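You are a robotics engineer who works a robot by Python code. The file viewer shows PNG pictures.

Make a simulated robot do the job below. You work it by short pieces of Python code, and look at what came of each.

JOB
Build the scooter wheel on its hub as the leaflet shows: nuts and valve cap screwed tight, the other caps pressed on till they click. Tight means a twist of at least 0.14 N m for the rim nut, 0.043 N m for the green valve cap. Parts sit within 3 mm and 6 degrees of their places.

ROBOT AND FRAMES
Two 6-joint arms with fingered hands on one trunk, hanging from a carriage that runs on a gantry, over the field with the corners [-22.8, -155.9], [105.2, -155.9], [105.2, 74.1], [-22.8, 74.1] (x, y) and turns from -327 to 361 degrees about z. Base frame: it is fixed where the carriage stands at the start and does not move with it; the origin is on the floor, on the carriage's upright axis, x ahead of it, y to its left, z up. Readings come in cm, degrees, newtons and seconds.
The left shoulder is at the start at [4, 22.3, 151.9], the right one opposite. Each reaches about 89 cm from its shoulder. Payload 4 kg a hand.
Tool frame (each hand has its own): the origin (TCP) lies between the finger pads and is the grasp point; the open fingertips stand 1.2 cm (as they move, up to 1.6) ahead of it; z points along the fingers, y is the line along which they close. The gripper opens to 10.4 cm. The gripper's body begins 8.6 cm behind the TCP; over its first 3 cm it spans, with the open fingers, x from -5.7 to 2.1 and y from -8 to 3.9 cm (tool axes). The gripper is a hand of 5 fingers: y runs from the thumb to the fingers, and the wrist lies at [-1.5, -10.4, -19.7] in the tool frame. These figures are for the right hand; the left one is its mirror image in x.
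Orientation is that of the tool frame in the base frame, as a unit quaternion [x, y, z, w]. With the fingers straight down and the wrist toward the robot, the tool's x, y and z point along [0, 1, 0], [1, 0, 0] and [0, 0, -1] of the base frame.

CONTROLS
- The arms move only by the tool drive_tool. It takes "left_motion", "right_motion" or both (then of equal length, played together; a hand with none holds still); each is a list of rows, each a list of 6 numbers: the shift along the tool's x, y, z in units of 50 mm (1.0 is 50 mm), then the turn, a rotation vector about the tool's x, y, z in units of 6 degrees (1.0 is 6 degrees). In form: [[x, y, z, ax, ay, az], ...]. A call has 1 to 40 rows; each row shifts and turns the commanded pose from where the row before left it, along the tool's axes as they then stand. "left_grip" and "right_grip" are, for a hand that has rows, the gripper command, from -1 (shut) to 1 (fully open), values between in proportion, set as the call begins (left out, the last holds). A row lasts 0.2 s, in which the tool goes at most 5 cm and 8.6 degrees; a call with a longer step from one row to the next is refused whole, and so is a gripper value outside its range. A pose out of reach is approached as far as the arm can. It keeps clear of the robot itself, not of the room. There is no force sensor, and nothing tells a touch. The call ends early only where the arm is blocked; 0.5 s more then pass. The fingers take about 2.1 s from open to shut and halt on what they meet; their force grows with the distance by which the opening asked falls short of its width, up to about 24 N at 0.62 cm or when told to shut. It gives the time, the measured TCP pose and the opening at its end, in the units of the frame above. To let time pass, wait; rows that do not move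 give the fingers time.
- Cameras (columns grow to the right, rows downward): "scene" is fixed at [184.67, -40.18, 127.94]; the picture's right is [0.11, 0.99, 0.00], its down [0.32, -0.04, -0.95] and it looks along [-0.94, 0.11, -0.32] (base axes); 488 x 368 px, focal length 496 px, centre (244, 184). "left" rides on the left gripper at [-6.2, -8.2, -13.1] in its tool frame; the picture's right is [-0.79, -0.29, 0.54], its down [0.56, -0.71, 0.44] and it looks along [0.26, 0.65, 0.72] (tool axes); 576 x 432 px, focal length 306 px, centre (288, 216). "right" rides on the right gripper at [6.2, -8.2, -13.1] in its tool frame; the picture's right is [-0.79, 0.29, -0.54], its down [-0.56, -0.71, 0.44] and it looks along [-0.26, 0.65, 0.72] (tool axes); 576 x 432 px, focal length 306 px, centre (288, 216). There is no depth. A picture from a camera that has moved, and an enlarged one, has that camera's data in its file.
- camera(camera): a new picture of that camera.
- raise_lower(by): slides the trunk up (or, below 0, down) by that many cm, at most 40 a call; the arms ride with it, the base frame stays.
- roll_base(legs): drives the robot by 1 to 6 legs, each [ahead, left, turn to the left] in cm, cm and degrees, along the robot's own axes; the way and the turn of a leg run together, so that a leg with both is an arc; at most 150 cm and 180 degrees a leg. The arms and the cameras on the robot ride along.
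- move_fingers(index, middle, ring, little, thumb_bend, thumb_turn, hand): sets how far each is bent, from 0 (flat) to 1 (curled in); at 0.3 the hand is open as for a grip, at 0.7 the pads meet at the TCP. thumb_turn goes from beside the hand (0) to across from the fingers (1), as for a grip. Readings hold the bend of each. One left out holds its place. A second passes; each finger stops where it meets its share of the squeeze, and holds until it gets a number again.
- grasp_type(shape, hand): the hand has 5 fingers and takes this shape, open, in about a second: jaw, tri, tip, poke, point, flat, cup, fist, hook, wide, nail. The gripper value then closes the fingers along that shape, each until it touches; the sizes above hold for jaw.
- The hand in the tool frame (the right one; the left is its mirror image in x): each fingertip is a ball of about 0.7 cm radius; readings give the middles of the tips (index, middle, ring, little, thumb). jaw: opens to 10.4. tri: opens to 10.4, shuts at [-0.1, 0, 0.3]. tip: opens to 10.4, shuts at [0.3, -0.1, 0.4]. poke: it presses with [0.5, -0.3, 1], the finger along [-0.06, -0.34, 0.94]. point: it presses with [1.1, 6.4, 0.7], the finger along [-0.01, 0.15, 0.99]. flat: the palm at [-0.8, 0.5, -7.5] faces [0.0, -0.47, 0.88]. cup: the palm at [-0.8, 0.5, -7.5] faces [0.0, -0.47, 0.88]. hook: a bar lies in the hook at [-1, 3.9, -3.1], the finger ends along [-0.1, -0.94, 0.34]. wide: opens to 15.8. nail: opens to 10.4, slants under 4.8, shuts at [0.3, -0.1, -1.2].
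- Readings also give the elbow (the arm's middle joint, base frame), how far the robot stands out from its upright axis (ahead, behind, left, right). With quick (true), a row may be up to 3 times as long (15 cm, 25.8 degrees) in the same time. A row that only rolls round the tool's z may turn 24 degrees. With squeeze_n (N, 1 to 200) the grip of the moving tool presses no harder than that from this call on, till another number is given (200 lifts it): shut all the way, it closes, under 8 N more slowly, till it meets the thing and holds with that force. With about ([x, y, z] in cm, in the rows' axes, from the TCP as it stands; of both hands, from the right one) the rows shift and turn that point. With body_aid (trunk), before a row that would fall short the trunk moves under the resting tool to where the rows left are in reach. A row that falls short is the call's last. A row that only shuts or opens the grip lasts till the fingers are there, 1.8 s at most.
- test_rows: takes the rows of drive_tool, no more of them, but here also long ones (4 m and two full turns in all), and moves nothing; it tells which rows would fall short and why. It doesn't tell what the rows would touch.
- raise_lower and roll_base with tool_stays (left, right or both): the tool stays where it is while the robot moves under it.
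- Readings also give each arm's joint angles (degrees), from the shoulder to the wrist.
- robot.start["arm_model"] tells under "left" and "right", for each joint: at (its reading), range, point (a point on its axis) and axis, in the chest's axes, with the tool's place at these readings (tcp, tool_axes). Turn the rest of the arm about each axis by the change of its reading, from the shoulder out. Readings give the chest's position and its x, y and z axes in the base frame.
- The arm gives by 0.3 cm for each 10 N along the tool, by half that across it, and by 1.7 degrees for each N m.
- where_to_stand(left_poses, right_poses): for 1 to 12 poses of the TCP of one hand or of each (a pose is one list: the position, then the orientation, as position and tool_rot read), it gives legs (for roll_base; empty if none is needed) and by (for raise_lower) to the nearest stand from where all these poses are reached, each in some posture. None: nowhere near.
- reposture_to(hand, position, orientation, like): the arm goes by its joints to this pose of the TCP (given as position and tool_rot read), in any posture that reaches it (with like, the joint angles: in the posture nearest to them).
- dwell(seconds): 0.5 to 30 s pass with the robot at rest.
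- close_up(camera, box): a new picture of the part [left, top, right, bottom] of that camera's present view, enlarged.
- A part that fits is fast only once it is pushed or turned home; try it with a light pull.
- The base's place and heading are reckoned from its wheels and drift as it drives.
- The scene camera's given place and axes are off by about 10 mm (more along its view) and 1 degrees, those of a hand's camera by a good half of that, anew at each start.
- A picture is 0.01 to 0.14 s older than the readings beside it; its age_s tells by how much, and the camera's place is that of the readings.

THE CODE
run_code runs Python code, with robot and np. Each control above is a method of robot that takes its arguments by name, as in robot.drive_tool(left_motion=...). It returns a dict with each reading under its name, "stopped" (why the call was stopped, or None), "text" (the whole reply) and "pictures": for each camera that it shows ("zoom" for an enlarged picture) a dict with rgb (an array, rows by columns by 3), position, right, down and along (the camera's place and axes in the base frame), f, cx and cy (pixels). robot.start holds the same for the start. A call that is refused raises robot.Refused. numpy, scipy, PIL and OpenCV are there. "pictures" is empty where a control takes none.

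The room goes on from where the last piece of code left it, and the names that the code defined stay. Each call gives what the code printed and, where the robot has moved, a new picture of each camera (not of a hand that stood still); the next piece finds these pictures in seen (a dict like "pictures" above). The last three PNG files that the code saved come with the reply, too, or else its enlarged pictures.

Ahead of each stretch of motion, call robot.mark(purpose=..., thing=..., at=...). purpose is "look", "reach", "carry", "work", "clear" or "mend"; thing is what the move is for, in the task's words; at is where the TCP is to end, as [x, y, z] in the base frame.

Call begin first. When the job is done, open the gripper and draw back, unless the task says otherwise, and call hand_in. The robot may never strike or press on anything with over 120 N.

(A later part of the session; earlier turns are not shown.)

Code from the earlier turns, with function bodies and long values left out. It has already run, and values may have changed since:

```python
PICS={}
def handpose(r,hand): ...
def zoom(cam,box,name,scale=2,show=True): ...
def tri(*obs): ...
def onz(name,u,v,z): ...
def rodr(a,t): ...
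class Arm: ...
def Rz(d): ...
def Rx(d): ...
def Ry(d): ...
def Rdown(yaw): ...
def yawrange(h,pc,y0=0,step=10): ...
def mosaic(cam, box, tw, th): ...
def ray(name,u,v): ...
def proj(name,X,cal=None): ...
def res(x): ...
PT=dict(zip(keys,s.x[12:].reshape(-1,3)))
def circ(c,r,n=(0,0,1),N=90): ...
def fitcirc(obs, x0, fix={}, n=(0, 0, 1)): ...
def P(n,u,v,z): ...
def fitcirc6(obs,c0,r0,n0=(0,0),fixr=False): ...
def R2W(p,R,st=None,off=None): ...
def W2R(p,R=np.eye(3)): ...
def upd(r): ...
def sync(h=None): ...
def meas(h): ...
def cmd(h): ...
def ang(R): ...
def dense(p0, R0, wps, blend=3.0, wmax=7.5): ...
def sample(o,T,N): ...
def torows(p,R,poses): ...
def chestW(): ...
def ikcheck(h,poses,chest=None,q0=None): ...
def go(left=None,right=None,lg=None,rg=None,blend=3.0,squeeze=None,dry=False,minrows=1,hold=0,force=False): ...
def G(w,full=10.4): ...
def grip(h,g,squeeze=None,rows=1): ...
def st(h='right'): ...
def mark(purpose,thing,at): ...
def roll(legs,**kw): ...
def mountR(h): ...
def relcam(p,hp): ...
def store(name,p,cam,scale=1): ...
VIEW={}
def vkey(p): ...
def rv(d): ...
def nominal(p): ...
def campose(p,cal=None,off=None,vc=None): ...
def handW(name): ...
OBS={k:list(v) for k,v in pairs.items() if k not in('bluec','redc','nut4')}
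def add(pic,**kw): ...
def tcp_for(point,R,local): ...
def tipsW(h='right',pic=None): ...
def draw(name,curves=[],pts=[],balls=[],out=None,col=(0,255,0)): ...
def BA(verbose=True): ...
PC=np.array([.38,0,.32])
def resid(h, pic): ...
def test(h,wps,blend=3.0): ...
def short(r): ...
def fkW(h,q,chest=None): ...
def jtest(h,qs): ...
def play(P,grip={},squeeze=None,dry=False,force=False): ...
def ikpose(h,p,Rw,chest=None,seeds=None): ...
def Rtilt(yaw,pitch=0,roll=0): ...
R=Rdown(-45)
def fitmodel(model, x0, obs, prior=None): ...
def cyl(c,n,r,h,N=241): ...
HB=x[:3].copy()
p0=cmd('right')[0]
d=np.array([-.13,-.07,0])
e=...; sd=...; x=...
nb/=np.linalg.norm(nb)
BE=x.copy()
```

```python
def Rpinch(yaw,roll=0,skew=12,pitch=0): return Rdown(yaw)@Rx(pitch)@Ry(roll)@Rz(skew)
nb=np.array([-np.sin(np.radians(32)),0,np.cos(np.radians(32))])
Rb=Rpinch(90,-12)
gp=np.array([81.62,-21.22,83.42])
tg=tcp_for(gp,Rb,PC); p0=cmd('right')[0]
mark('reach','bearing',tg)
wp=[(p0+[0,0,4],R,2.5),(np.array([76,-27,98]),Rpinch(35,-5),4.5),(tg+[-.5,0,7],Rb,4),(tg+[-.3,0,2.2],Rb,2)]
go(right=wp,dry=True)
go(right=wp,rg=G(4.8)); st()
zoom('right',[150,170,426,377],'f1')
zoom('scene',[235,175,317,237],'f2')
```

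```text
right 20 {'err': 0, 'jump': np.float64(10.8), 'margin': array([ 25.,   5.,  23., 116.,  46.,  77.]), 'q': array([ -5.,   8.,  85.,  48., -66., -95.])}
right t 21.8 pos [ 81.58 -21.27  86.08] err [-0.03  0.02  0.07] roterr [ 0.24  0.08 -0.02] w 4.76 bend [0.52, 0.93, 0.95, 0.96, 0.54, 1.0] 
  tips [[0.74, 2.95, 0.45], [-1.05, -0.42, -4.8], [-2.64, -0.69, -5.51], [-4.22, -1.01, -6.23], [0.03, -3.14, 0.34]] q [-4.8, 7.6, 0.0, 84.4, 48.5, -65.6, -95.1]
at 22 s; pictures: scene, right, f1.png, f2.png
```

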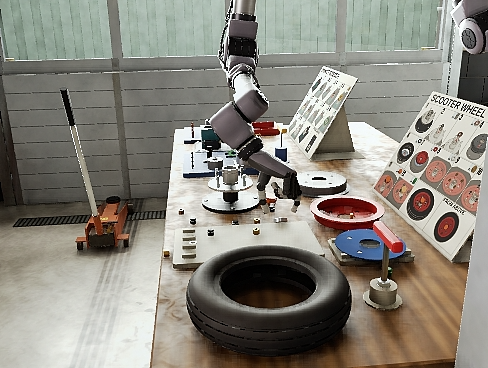

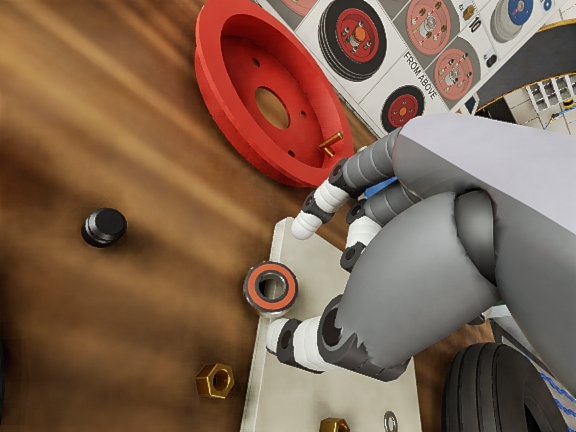

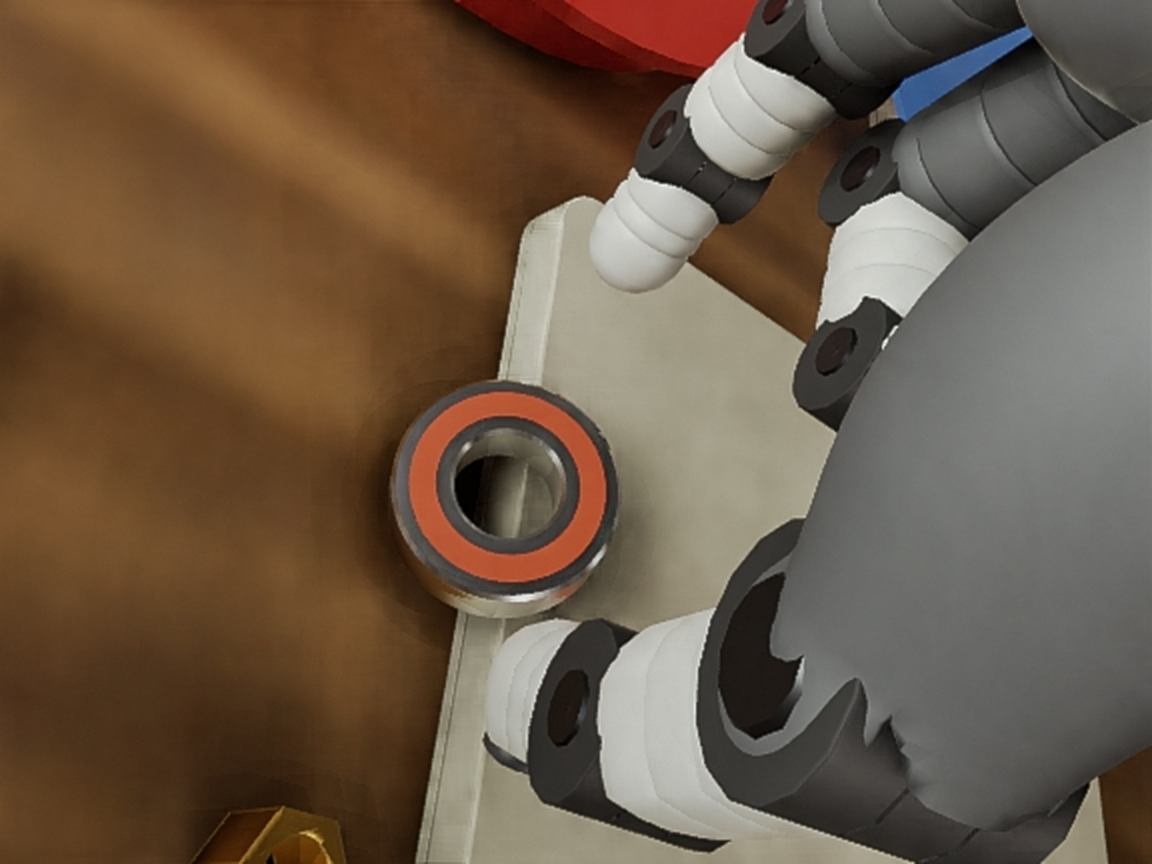

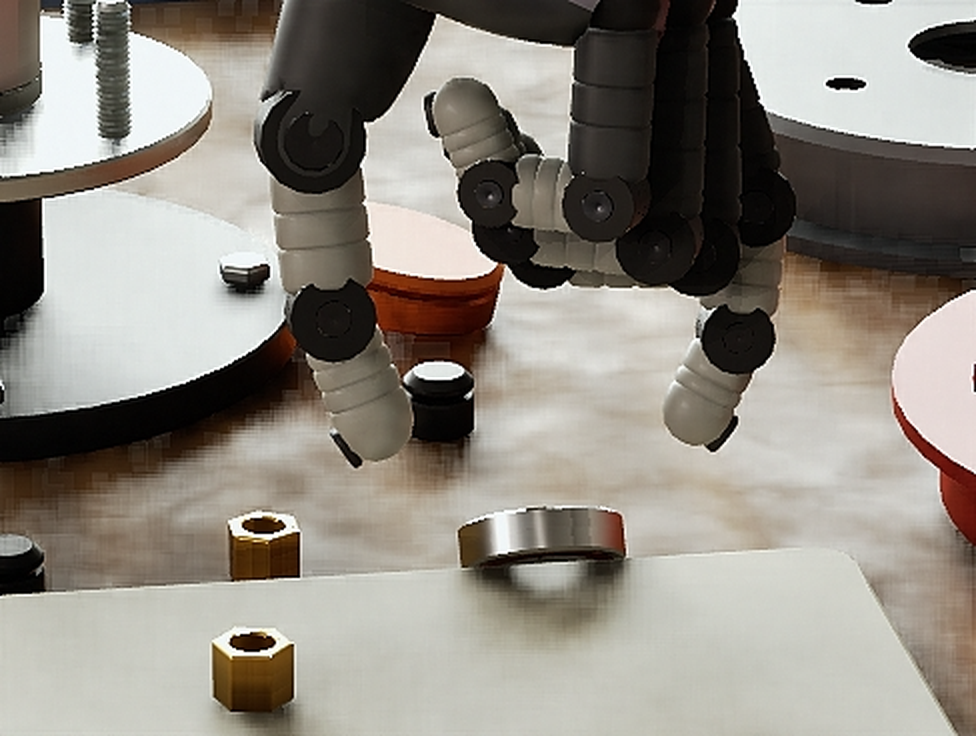

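```python
zoom('right',[455,0,563,81],'f3')
zoom('right',[40,180,376,432],'f4')
zoom('right',[180,0,400,165],'f5',show=False)
draw('f1',curves=[circ(BE[:3],1.36,nb)],balls=tipsW(pic='f1')[[0,4]])
```

```text
at 22 s; pictures: f3.png, f4.png, f1.png
```

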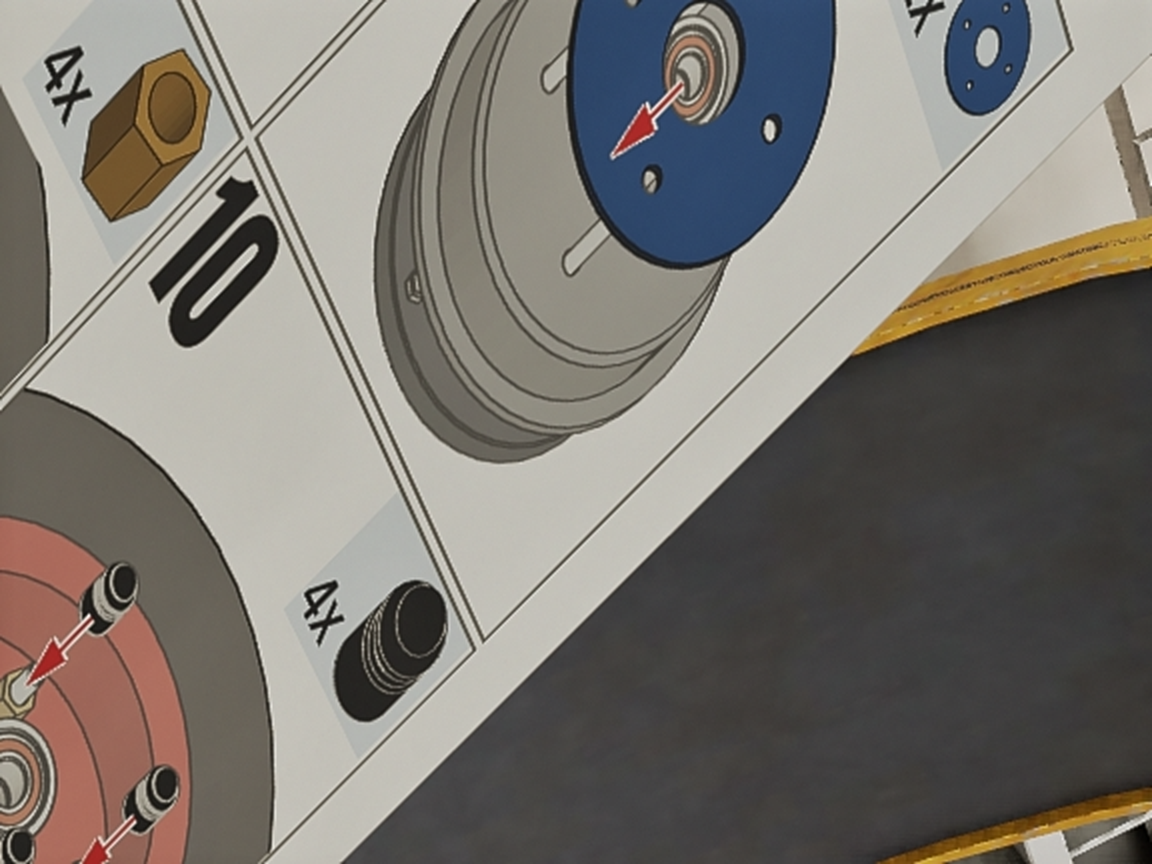

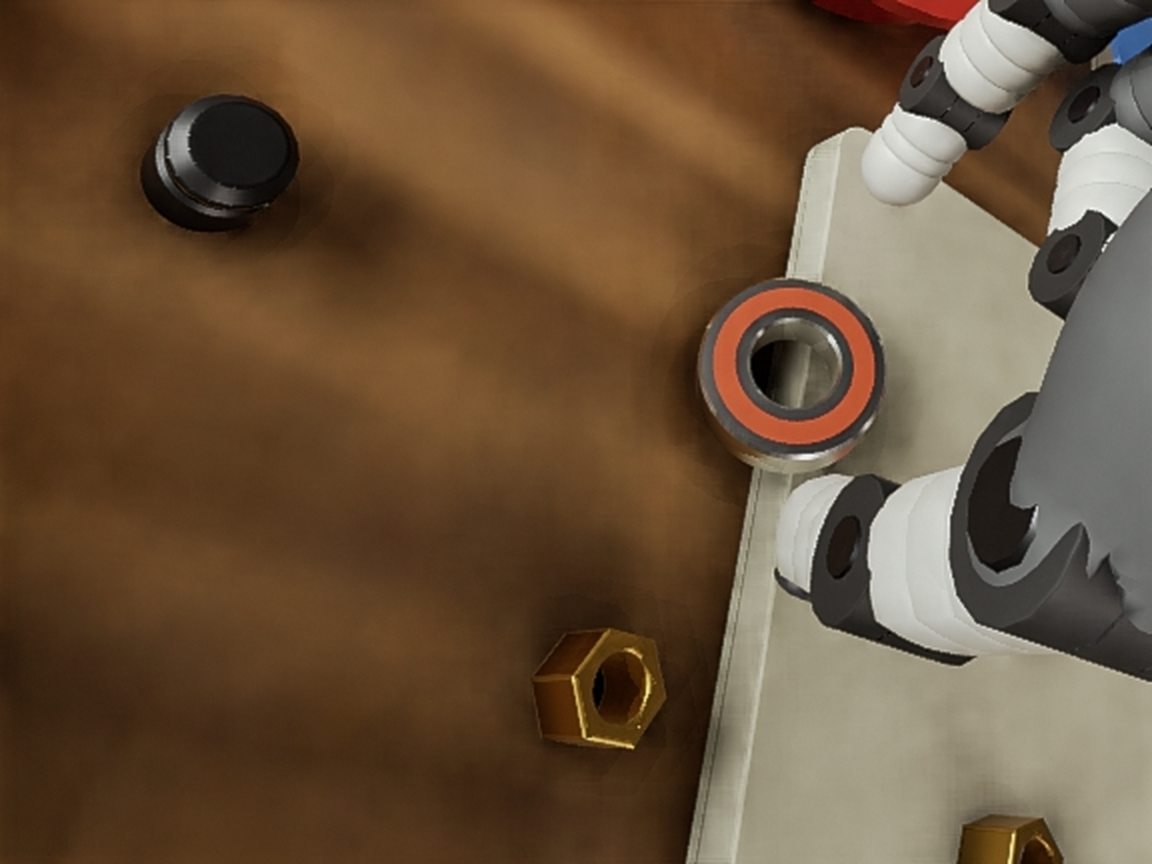

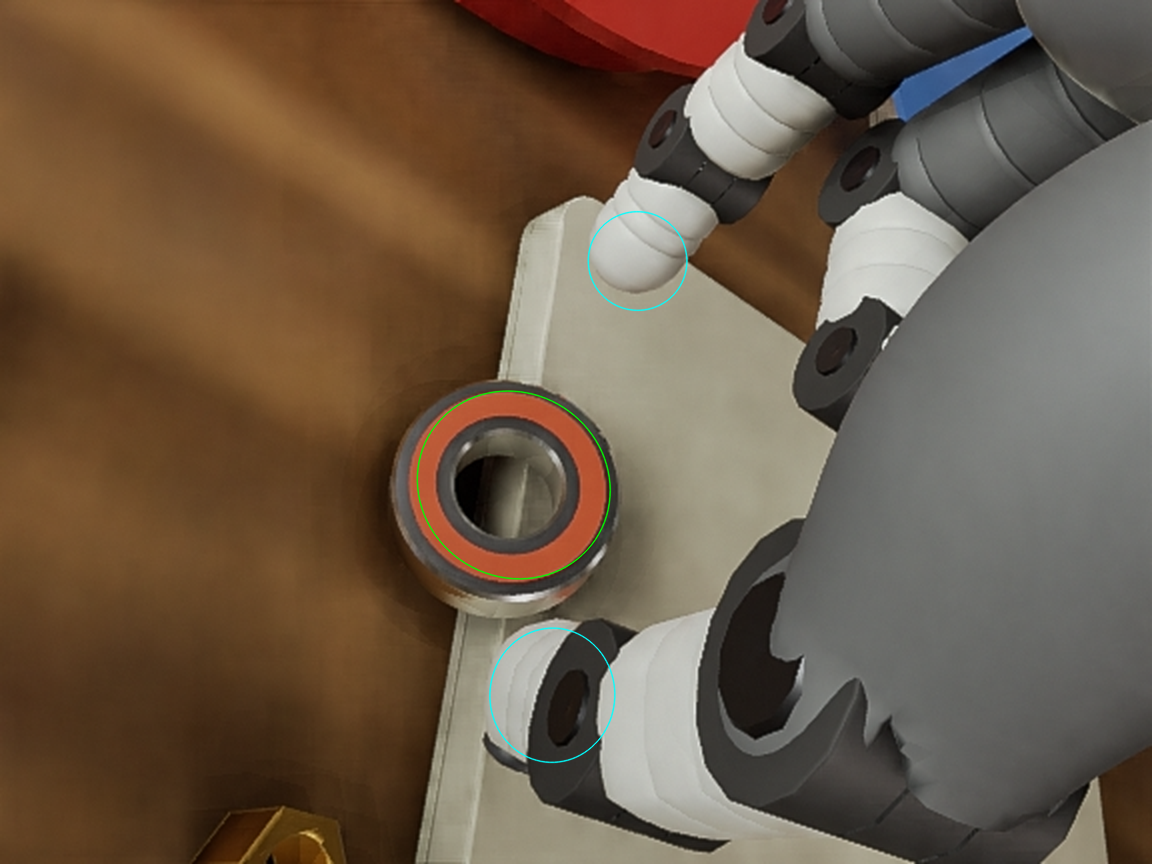

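```python
add('f4',cap1=(241,143),nut2=(621,686))
add('f2',cap1=(439,372),nut2=(263,523),nut3=(253,640),bolt2=(244,262))
BA(False); print(VIEW[vkey(PICS['f1'])])
x,sd,e=fitmodel(lambda x:{**cyl(x[:3],[x[3],x[4],1],x[5],x[6]),'red':circ(x[:3],x[7],[x[3],x[4],1],241)},[81.4,-21.2,83.75,-.5,0,1.6,0.9,1.35],
 [('d4','red',[(13,575),(100,507),(211,595),(125,663),(45,522),(180,535),(45,635),(185,645)]),('r2','red',[(175,395),(222,352),(276,402),(230,446)]),
  ('f1','red',[(409,485),(505,391),(606,490),(510,583),(437,418),(577,418),(437,552),(580,553)]),('f1','bot',[(500,618),(440,603)]),
  ('s7','top',[(607,400),(700,371),(802,385),(650,379),(760,371)]),('s7','bot',[(640,429),(710,421),(780,423)]),('d4','top',[(0,575),(224,600)])])
nb=np.array([x[3],x[4],1]);nb/=np.linalg.norm(nb); BE=x.copy(); print(x,e,np.degrees(np.arccos(nb[2])))
ds=np.cross(nb,[0,1,0]);ds/=np.linalg.norm(ds); print(ds)
gp=BE[:3]-.24*nb+.08*ds; print(gp,resid('right','f1'))
tg=tcp_for(gp,Rb,PC)-resid('right','f1')*.7
go(right=[(tg,Rb,1.0)]); st()
grip('right',-1,squeeze=8); st()
zoom('right',[210,210,378,336],'g1')
zoom('scene',[235,185,317,247],'g2')
```

```text
[ 0.03  0.03 -0.01  0.01 -0.02  0.03]
[ 81.59 -21.19  83.63  -0.74   0.03   1.59   0.83   1.38] 0.92 36.39482114006669
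[-0.81  0.   -0.59]
[ 81.67 -21.2   83.39] [-0.01 -0.04  0.12]
right t 22.9 pos [ 81.77 -20.97  84.15] err [-0.2   0.28  0.45] roterr [0.68 0.03 0.14] w 4.76 bend [0.53, 0.93, 0.95, 0.96, 0.54, 1.0] 
  tips [[0.74, 2.95, 0.45], [-1.05, -0.42, -4.8], [-2.64, -0.69, -5.51], [-4.22, -1.01, -6.23], [0.03, -3.14, 0.34]] q [-2.4, 7.3, 0.0, 77.9, 50.1, -63.2, -98.9]
right t 25.0 pos [ 81.79 -20.8   84.13] err [-0.18  0.45  0.43] roterr [1.14 0.22 0.31] w 2.34 bend [0.54, 0.93, 0.95, 0.96, 0.65, 1.0] 
  tips [[0.74, 2.68, 0.47], [-1.05, -0.42, -4.8], [-2.64, -0.69, -5.51], [-4.22, -1.01, -6.23], [0.0, -1.5, 0.36]] q [-2.4, 7.3, 0.0, 78.2, 50.3, -63.6, -98.7]
at 25 s; pictures: scene, right, g1.png, g2.png
```

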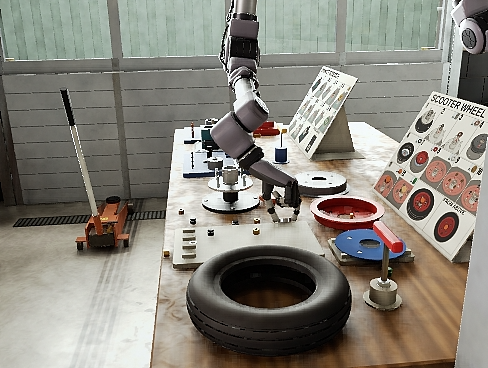

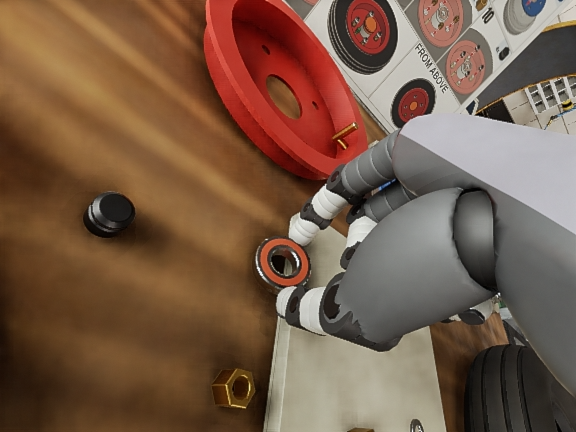

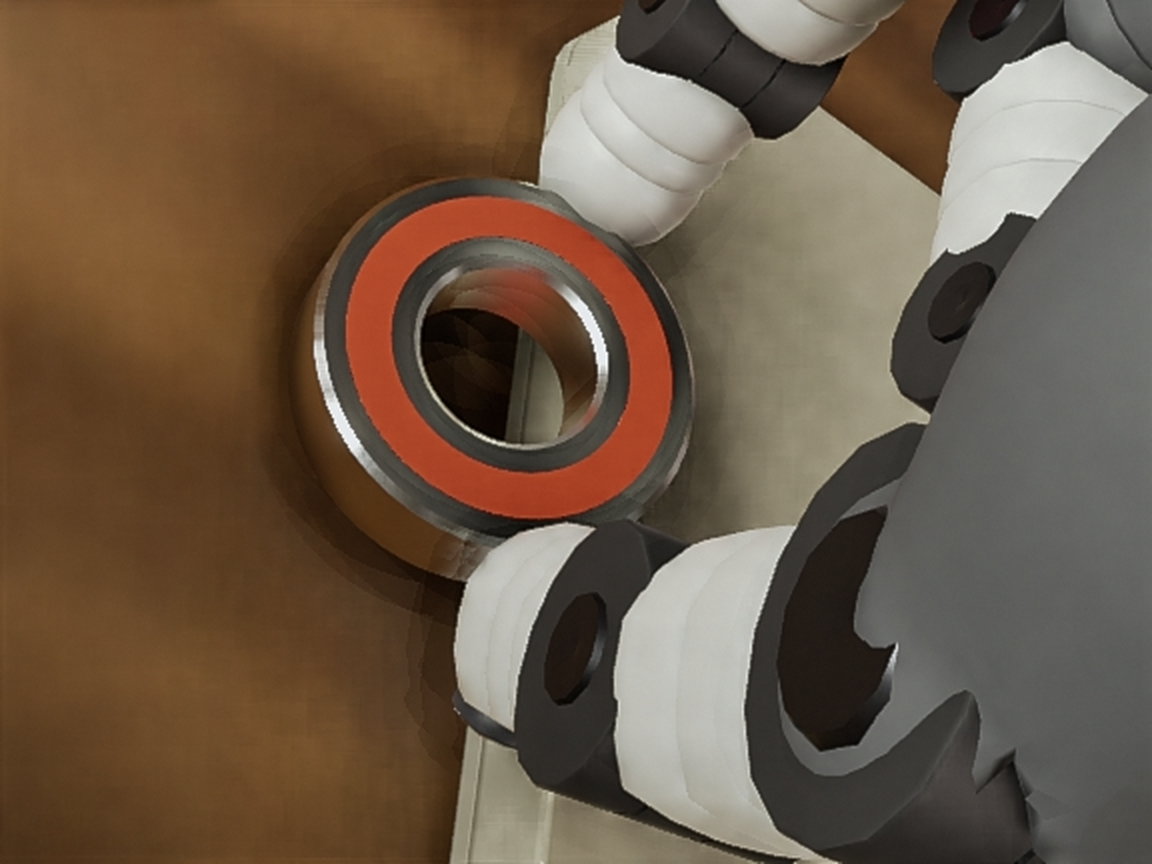

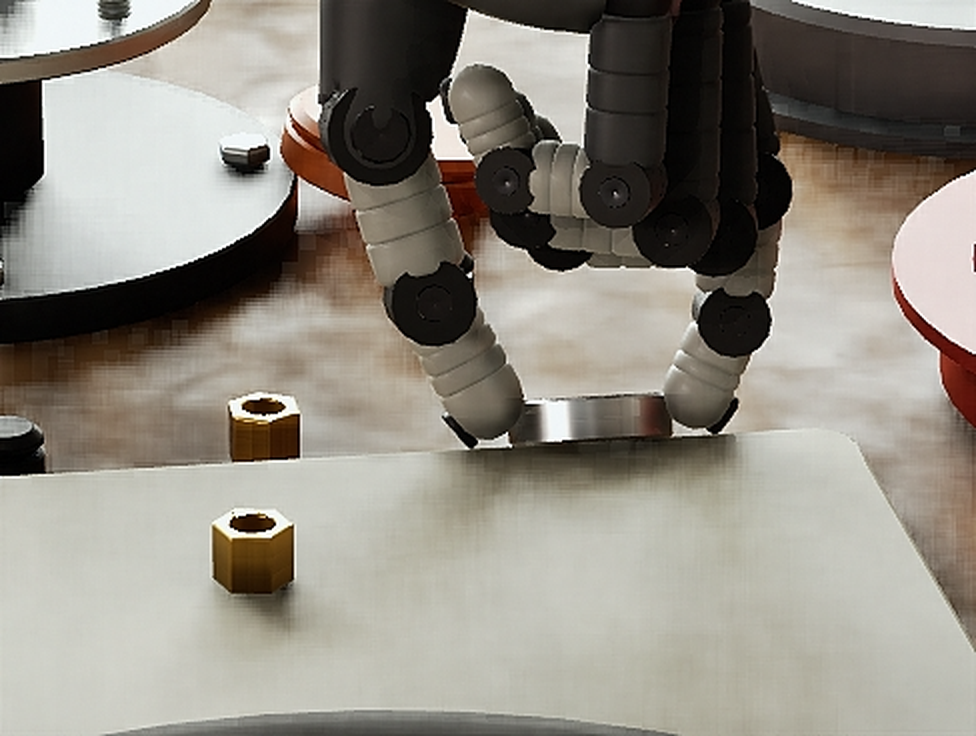

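```python
zoom('right',[40,160,400,430],'g3',show=False)
x,sd,e=fitmodel(lambda x:{**cyl(x[:3],[x[3],x[4],1],1.59,.9),'red':circ(x[:3],1.37,[x[3],x[4],1],241)},[81.1,-20.3,83.6,-.4,0],
 [('g1','red',[(346,320),(480,196),(672,385),(535,519),(385,232),(610,248),(400,452),(640,478)]),('g1','bot',[(295,380),(350,515),(440,575)]),
  ('g2','top',[(540,401),(600,396),(660,395)]),('g2','bot',[(540,443),(600,440),(660,437)])])
nb=np.array([x[3],x[4],1]);nb/=np.linalg.norm(nb); BE=x.copy(); print(x,sd,e,np.degrees(np.arccos(nb[2])))
print(tipsW(pic='g1')[[0,4]], tri(('g1',622,165),('g2',698,394)), tri(('g1',560,630),('g2',484,400)))
print('tray edge',onz('g1',545,850,83.2),onz('g1',600,40,83.2))
draw('g1',curves=list(cyl(x[:3],nb,1.59,.9).values()),balls=tipsW(pic='g1')[[0,4]])
```

```text
[ 81.01 -20.09  83.54  -0.41   0.  ] [0.01 0.01 0.01 0.01 0.01] 1.76 22.25689102963986
[[ 81.81 -18.11  83.71]
 [ 81.66 -22.35  83.7 ]] (array([ 81.7 , -18.12,  83.78]), [0.03, 0.03]) (array([ 81.51, -22.28,  83.83]), [0.02, 0.02])
tray edge [ 82.19 -23.55  83.2 ] [ 81.82 -16.41  83.2 ]
at 25 s; pictures: g1.png
```

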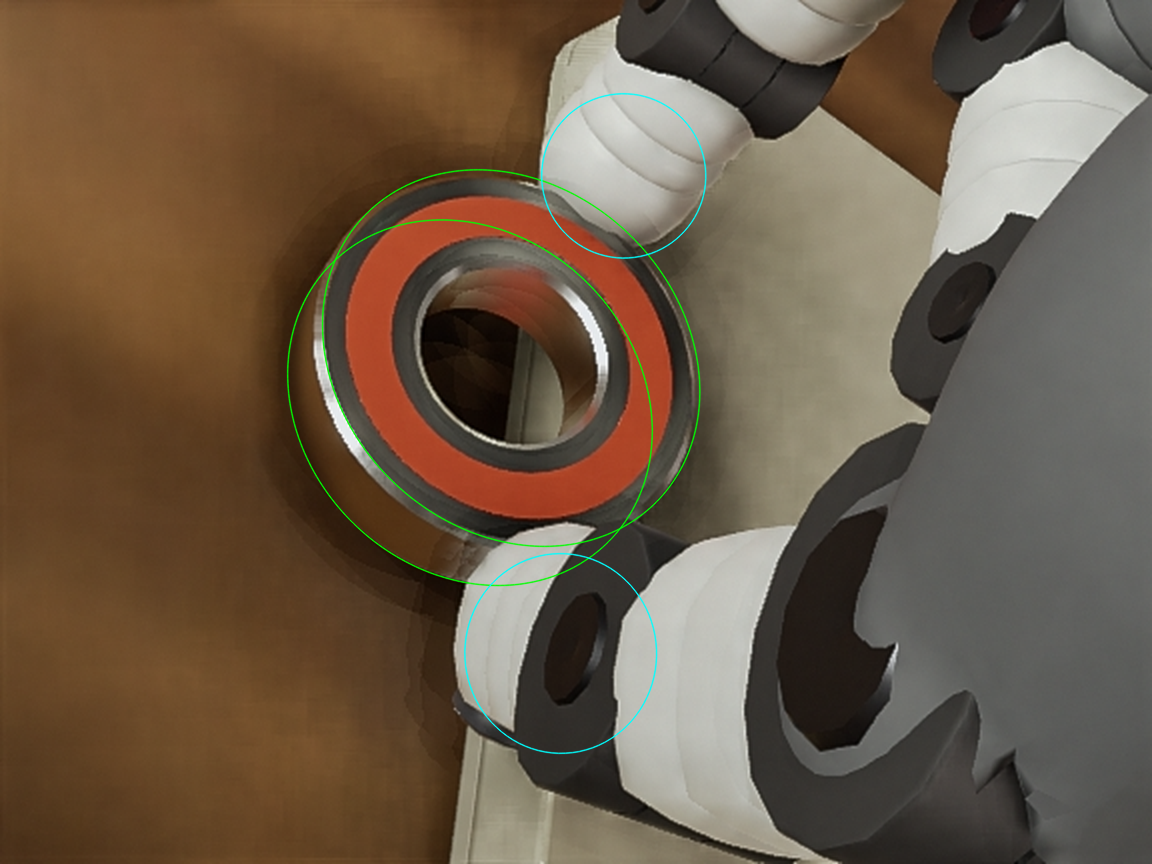

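```python
gp=BE[:3]-.3*nb
tg=tcp_for(gp,Rb,PC)-np.array([0,0,.08]); p0=cmd('right')[0]
mark('mend','bearing',tg)
play({'right':[(p0+[0,.1,.25],Rb),(p0+[0,.2,.45],Rb),(p0+[0,.3,.5],Rb),(p0+[0,.5,.5],Rb),(p0+[0,.7,.5],Rb)]},grip={'right':G(4.7)})
go(right=[(tg+[0,0,.6],Rb,.8),(tg,Rb,.6)],blend=.3); st()
zoom('right',[210,210,378,336],'g1')
zoom('scene',[235,185,317,247],'g2')
```

```text
right t 27.3 pos [ 81.45 -20.04  83.75] err [0.02 0.14 0.18] roterr [ 0.01  0.11 -0.05] w 4.7 bend [0.52, 0.93, 0.95, 0.96, 0.52, 1.0] 
  tips [[0.76, 3.04, 0.38], [-1.05, -0.42, -4.8], [-2.64, -0.69, -5.51], [-4.22, -1.01, -6.23], [-0.01, -3.11, 0.27]] q [-3.1, 5.6, 0.0, 78.5, 47.8, -62.7, -98.4]
at 27 s; pictures: scene, right, g1.png, g2.png
```

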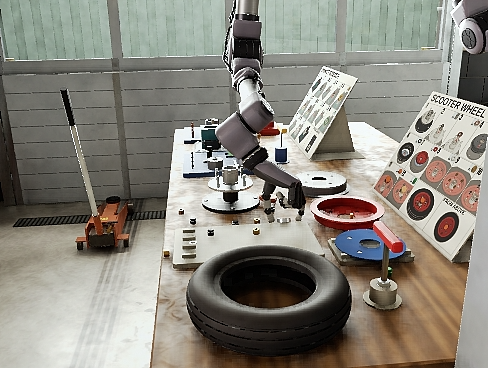

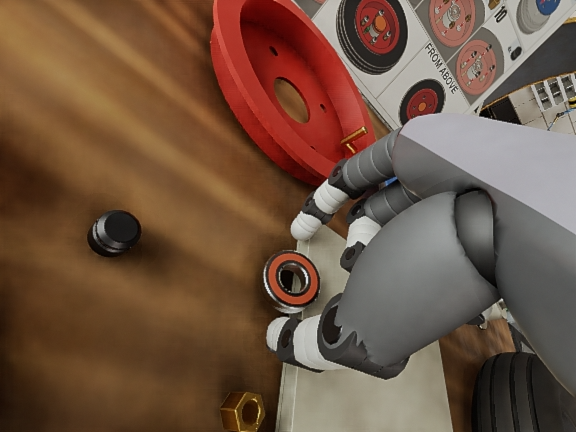

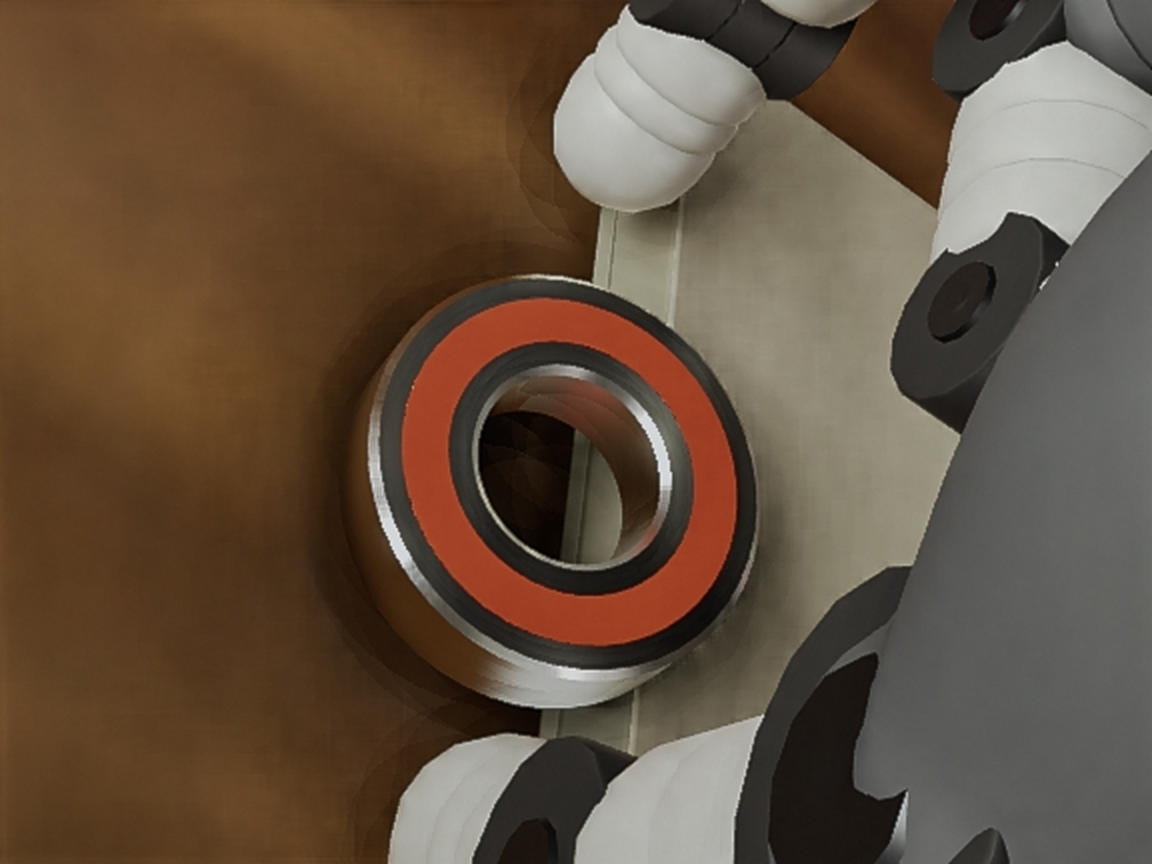

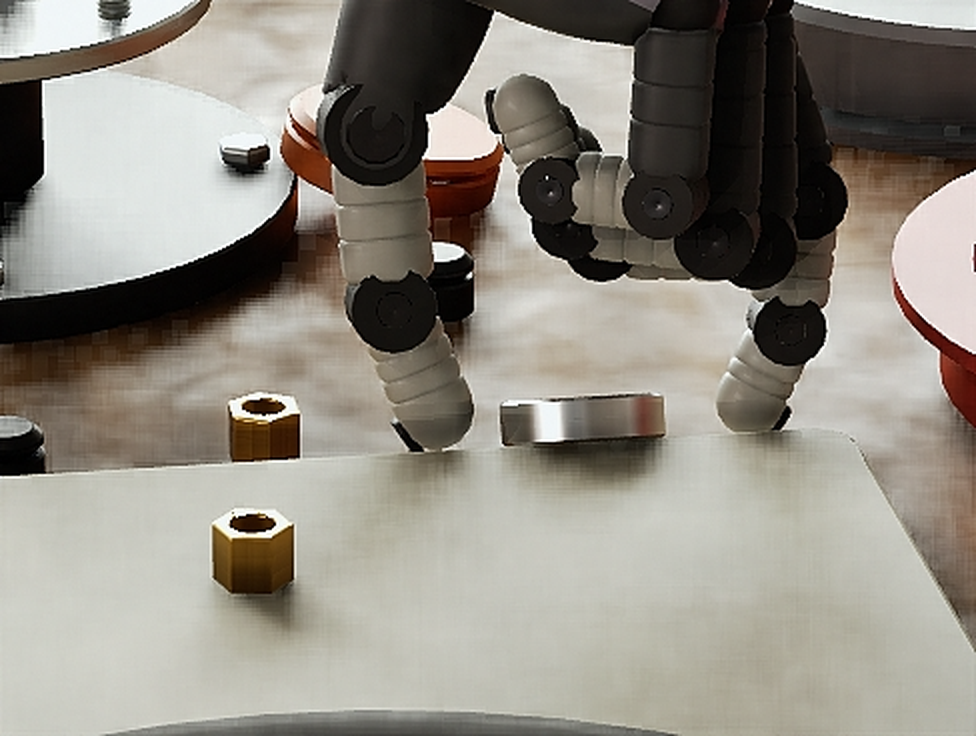

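```python
p0=cmd('right')[0]
go(right=[(p0+[0.03,-.24,-.2],Rb,.5)])
grip('right',-1,squeeze=8); st()
zoom('right',[210,210,378,336],'g1')
zoom('scene',[235,185,317,247],'g2')
```

```text
right t 29.2 pos [ 81.55 -20.39  83.49] err [0.09 0.03 0.12] roterr [ 0.02  0.22 -0.05] w 2.7 bend [0.61, 0.94, 0.96, 0.97, 0.59, 1.0] 
  tips [[0.66, 1.88, 0.38], [-0.98, -0.4, -4.88], [-2.54, -0.67, -5.69], [-4.16, -1.05, -6.33], [-0.06, -2.29, 0.38]] q [-2.8, 5.9, 0.0, 77.7, 48.2, -62.5, -98.9]
at 29 s; pictures: scene, right, g1.png, g2.png
```

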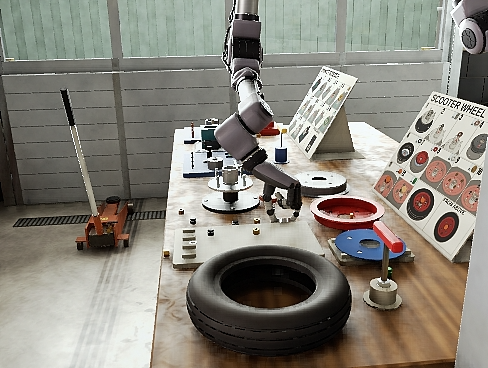

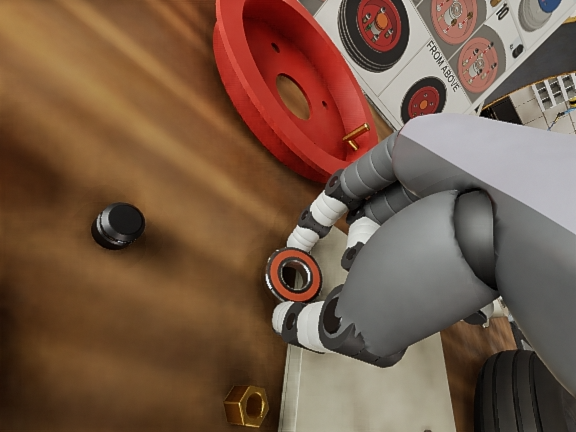

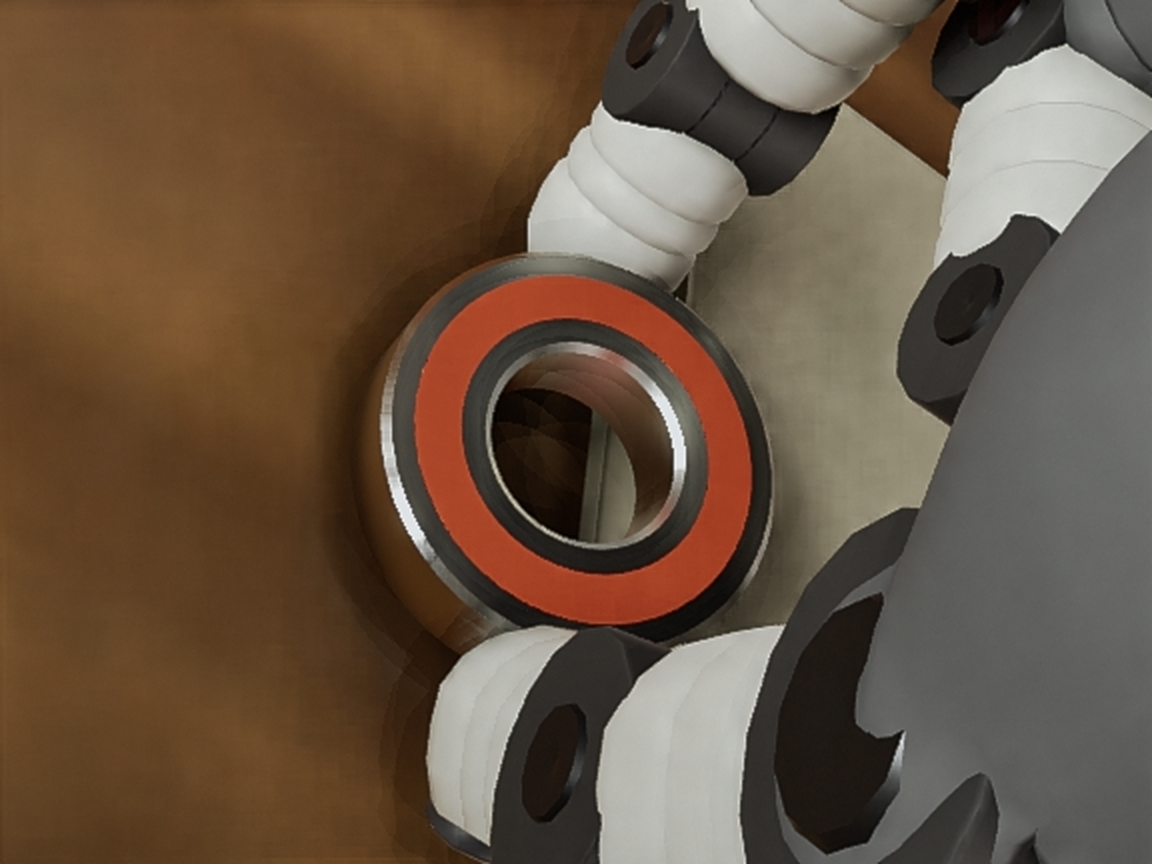

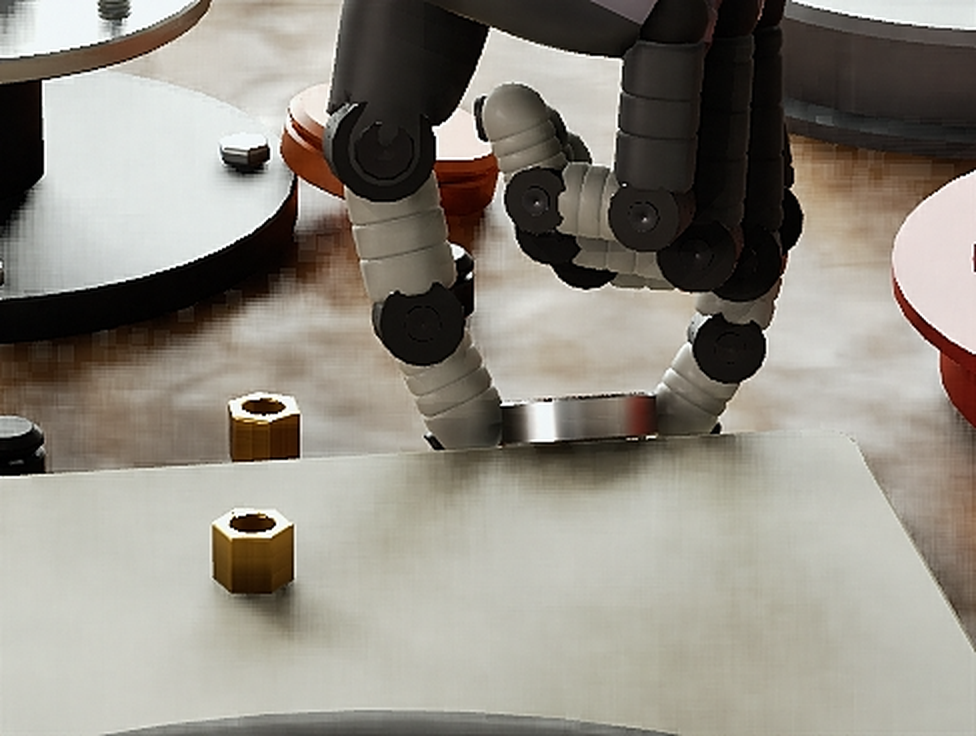

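```python
def align(n,target=(0,0,1)):
    ax=np.cross(n,target); s=np.linalg.norm(ax)
    return np.eye(3) if s<1e-9 else rodr(ax/s,np.arctan2(s,np.dot(n,target)))
x,sd,e=fitmodel(lambda x:{**cyl(x[:3],[x[3],x[4],1],1.59,.87),'red':circ(x[:3],1.37,[x[3],x[4],1],241)},[81.1,-20.3,83.6,-.4,0],
 [('g1','red',[(415,420),(555,275),(752,480),(615,625),(455,320),(680,322),(470,552),(715,585)]),
  ('g2','top',[(540,400),(600,396),(640,395)]),('g2','bot',[(540,443),(600,440),(640,438)])])
nb=np.array([x[3],x[4],1]);nb/=np.linalg.norm(nb); print(x,e,np.degrees(np.arccos(nb[2])))
p,H=handW('g1'); loc=H.T@(x[:3]-p); nl=H.T@nb; print(loc,nl)
R=align(Rb@nl)@Rb
p0=cmd('right')[0]
tg=tcp_for(HB+[0,0,.95+.7],R,loc)
mark('carry','bearing',tg-[0,0,.5])
wp=[(p0+[-.3,0,6],Rb,2.5),(np.array([74,-26,97]),R,4.5),(tg+[0,0,3],R,3),(tg,R,1.2)]
go(right=wp,blend=[4,5,2]); st()
zoom('right',[200,215,368,341],'h1')
zoom('scene',[190,140,272,202],'h2')
zoom('right',[60,100,500,430],'h3')
```

```text
[ 80.93 -20.46  83.51  -0.41   0.01] 0.77 22.395300625952714
[ 0.54 -0.17 -0.14] [ 0.18 -0.03 -0.98]
right t 31.8 pos [ 66.28 -31.06  93.32] err [0.02 0.16 0.16] roterr [ 0.1   0.08 -0.11] w 2.53 bend [0.61, 1.0, 1.0, 1.0, 0.59, 1.0] 
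  tips [[0.66, 1.88, 0.38], [-1.0, -0.14, -5.94], [-2.71, -0.51, -6.51], [-4.29, -0.8, -7.04], [0.08, -2.2, 0.34]] q [-22.9, 31.5, 0.0, 106.4, 66.2, -79.0, -72.0]
at 32 s; pictures: scene, right, h1.png, h2.png, h3.png
```

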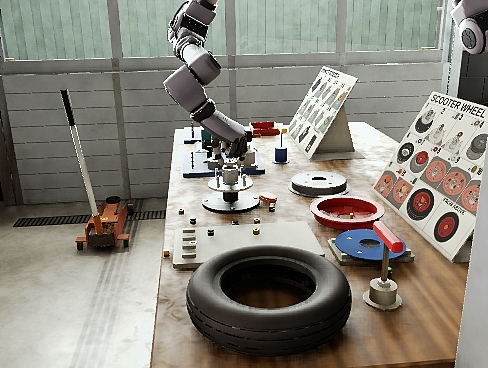

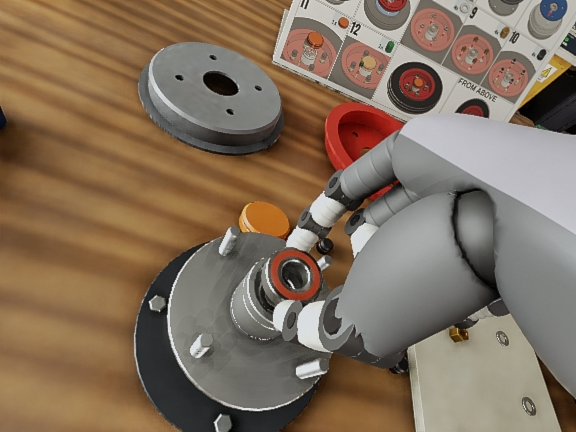

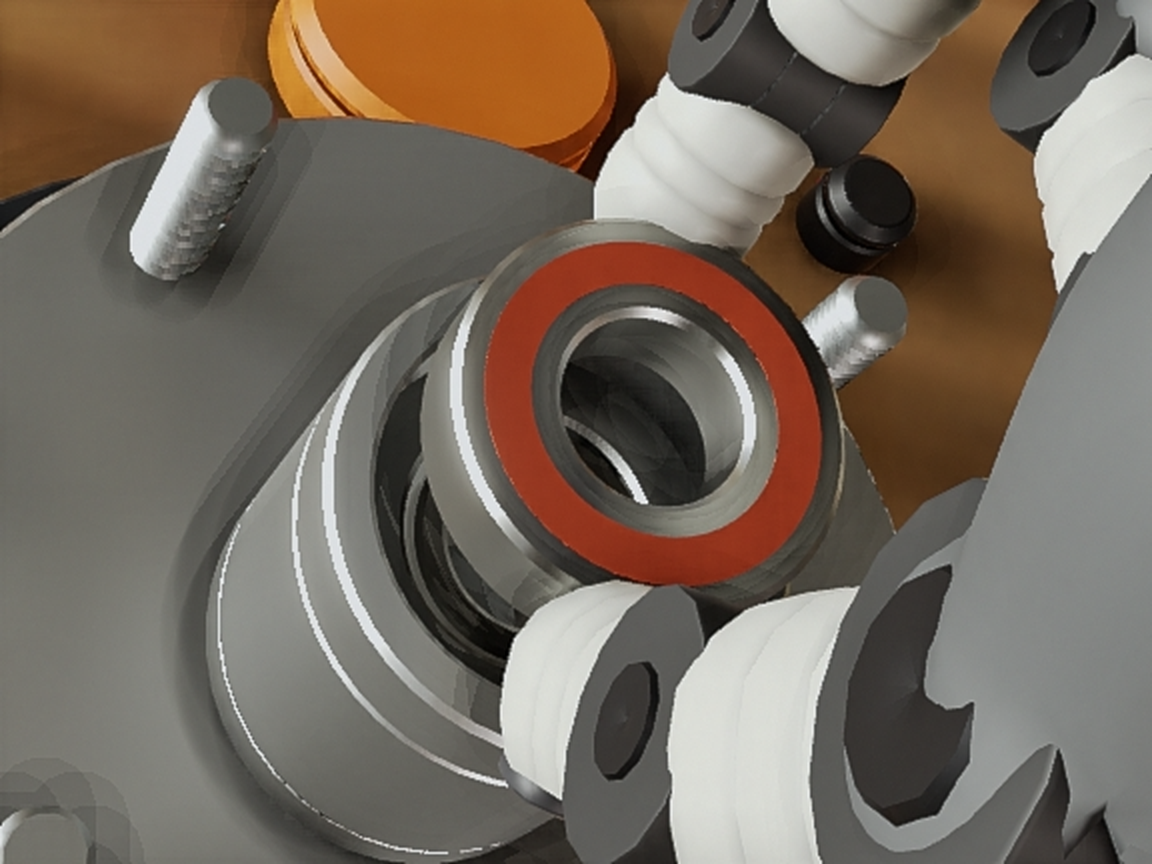

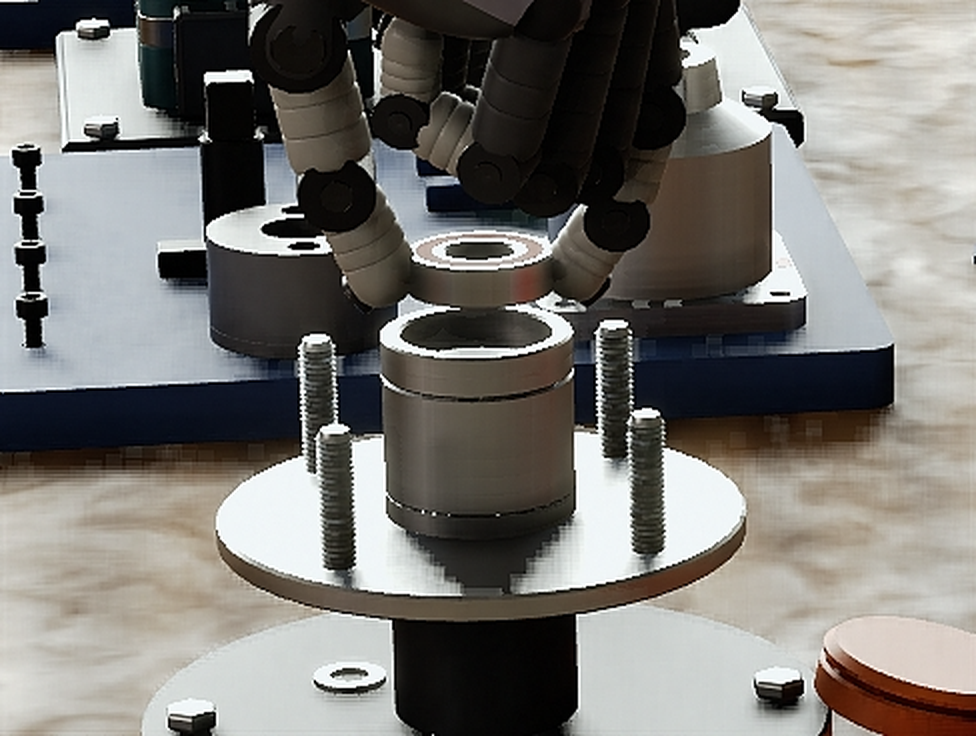

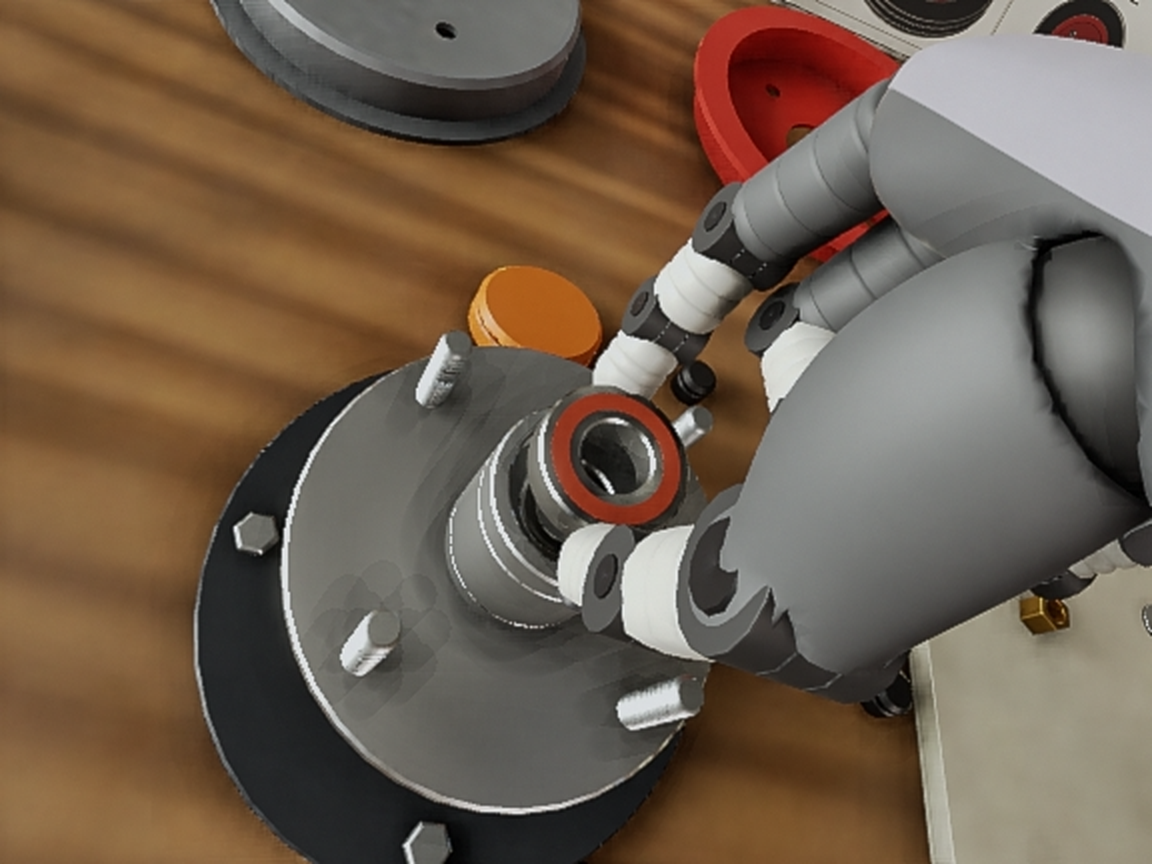

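```python
zoom('right',[120,20,320,170],'h4')
add('h1',studB=(241,108),studA=(880,304),cap1=(879,193))
add('h3',studC=(384,627),studD=(693,694),bolt1=(432,846),bolt3=(256,531),nut3=(1059,613))
add('r1',bolt3=(378,670)); add('d3',bolt3=(675,795))
OBS['bolt3']=[o for o in OBS['bolt3'] if o[0]!='d3']
BA()
x,sd,e=fitmodel(lambda x:{**cyl(x[:3],[x[3],x[4],1],1.59,.87),'red':circ(x[:3],1.37,[x[3],x[4],1],241)},[65.7,-31.2,93.5,0,0],
 [('h1','red',[(485,385),(625,242),(822,445),(690,586),(525,285),(748,288),(540,518),(785,548)]),('h1','bot',[(421,430),(445,530),(500,600)]),
  ('h2','top',[(411,252),(553,248),(480,230),(480,271)]),('h2','bot',[(480,307),(430,301),(530,300)])])
nb=np.array([x[3],x[4],1]);nb/=np.linalg.norm(nb); print(x,sd,e,np.degrees(nb[:2]))
y,sd,e=fitmodel(lambda x:{'o':circ(x[:3],x[3],N=241),'i':circ(x[:3],x[4],N=241),'s':circ(x[:3]-[0,0,x[6]],x[5],N=241)},[*HB,1.95,1.68,1.15,1.0],
 [('d1','o',[(291,420),(330,295),(400,252),(330,545),(420,630),(490,642),(560,620)]),('d1','i',[(323,420),(360,305),(440,270),(365,545),(480,603)]),('d1','s',[(333,410),(365,365),(410,349)]),
  ('h2','o',[(383,331),(571,329),(477,305),(477,357)]),('r1','i',[(534,305),(600,252),(688,322),(620,375)]),('r1','s',[(552,315),(595,296),(645,325)]),
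  ('h1','o',[(334,480),(355,385),(385,640),(480,730)]),('h1','i',[(369,480),(390,395),(415,605),(490,680)])])
print(y,e); HB=y[:3].copy(); print('studs mid',np.mean([PT['stud'+k] for k in 'ABCD'],0))
print('offset bottom',HB-(x[:3]-.95*nb))
```

```text
tip b2 [-0.05, -2.72, 0.27] [ 0.11 -0.03]
rms 0.6171026943427376
scene [ 0.12  0.06 -0.58 -0.28 -0.51  0.88] +- [0.35 0.16 0.28 0.08 0.13 0.09]
right [-0.62  0.16  0.24 -0.01 -0.16  0.03] +- [0.04 0.05 0.06 0.1  0.09 0.1 ]
left [ 0. -0.  0. -0.  0. -0.] +- [0.35 0.35 0.35 0.35 0.35 0.35]
stand 1 [ 0.07  0.19 -0.   -0.11] +- [0.13 0.11 0.02 0.11]
('right', 6.9) [-0.02 -0.04 -0.02 -0.   -0.01 -0.02]
('right', 14.6) [ 0.   -0.02 -0.    0.03  0.01 -0.  ]
('right', 21.8) [ 0.03  0.03  0.    0.02 -0.03  0.03]
('right', 31.8) [-0.01 -0.    0.02  0.05 -0.01  0.08]
[ 65.72 -31.2   93.54  -0.02   0.03] [0.01 0.01 0.01 0.01 0.01] 1.13 [-1.04  1.81]
[ 65.71 -31.29  91.75   1.99   1.67   1.13   0.97] 1.64
studs mid [ 65.73 -31.3   90.71]
offset bottom [-0.02 -0.07 -0.84]
at 32 s; pictures: h4.png
```

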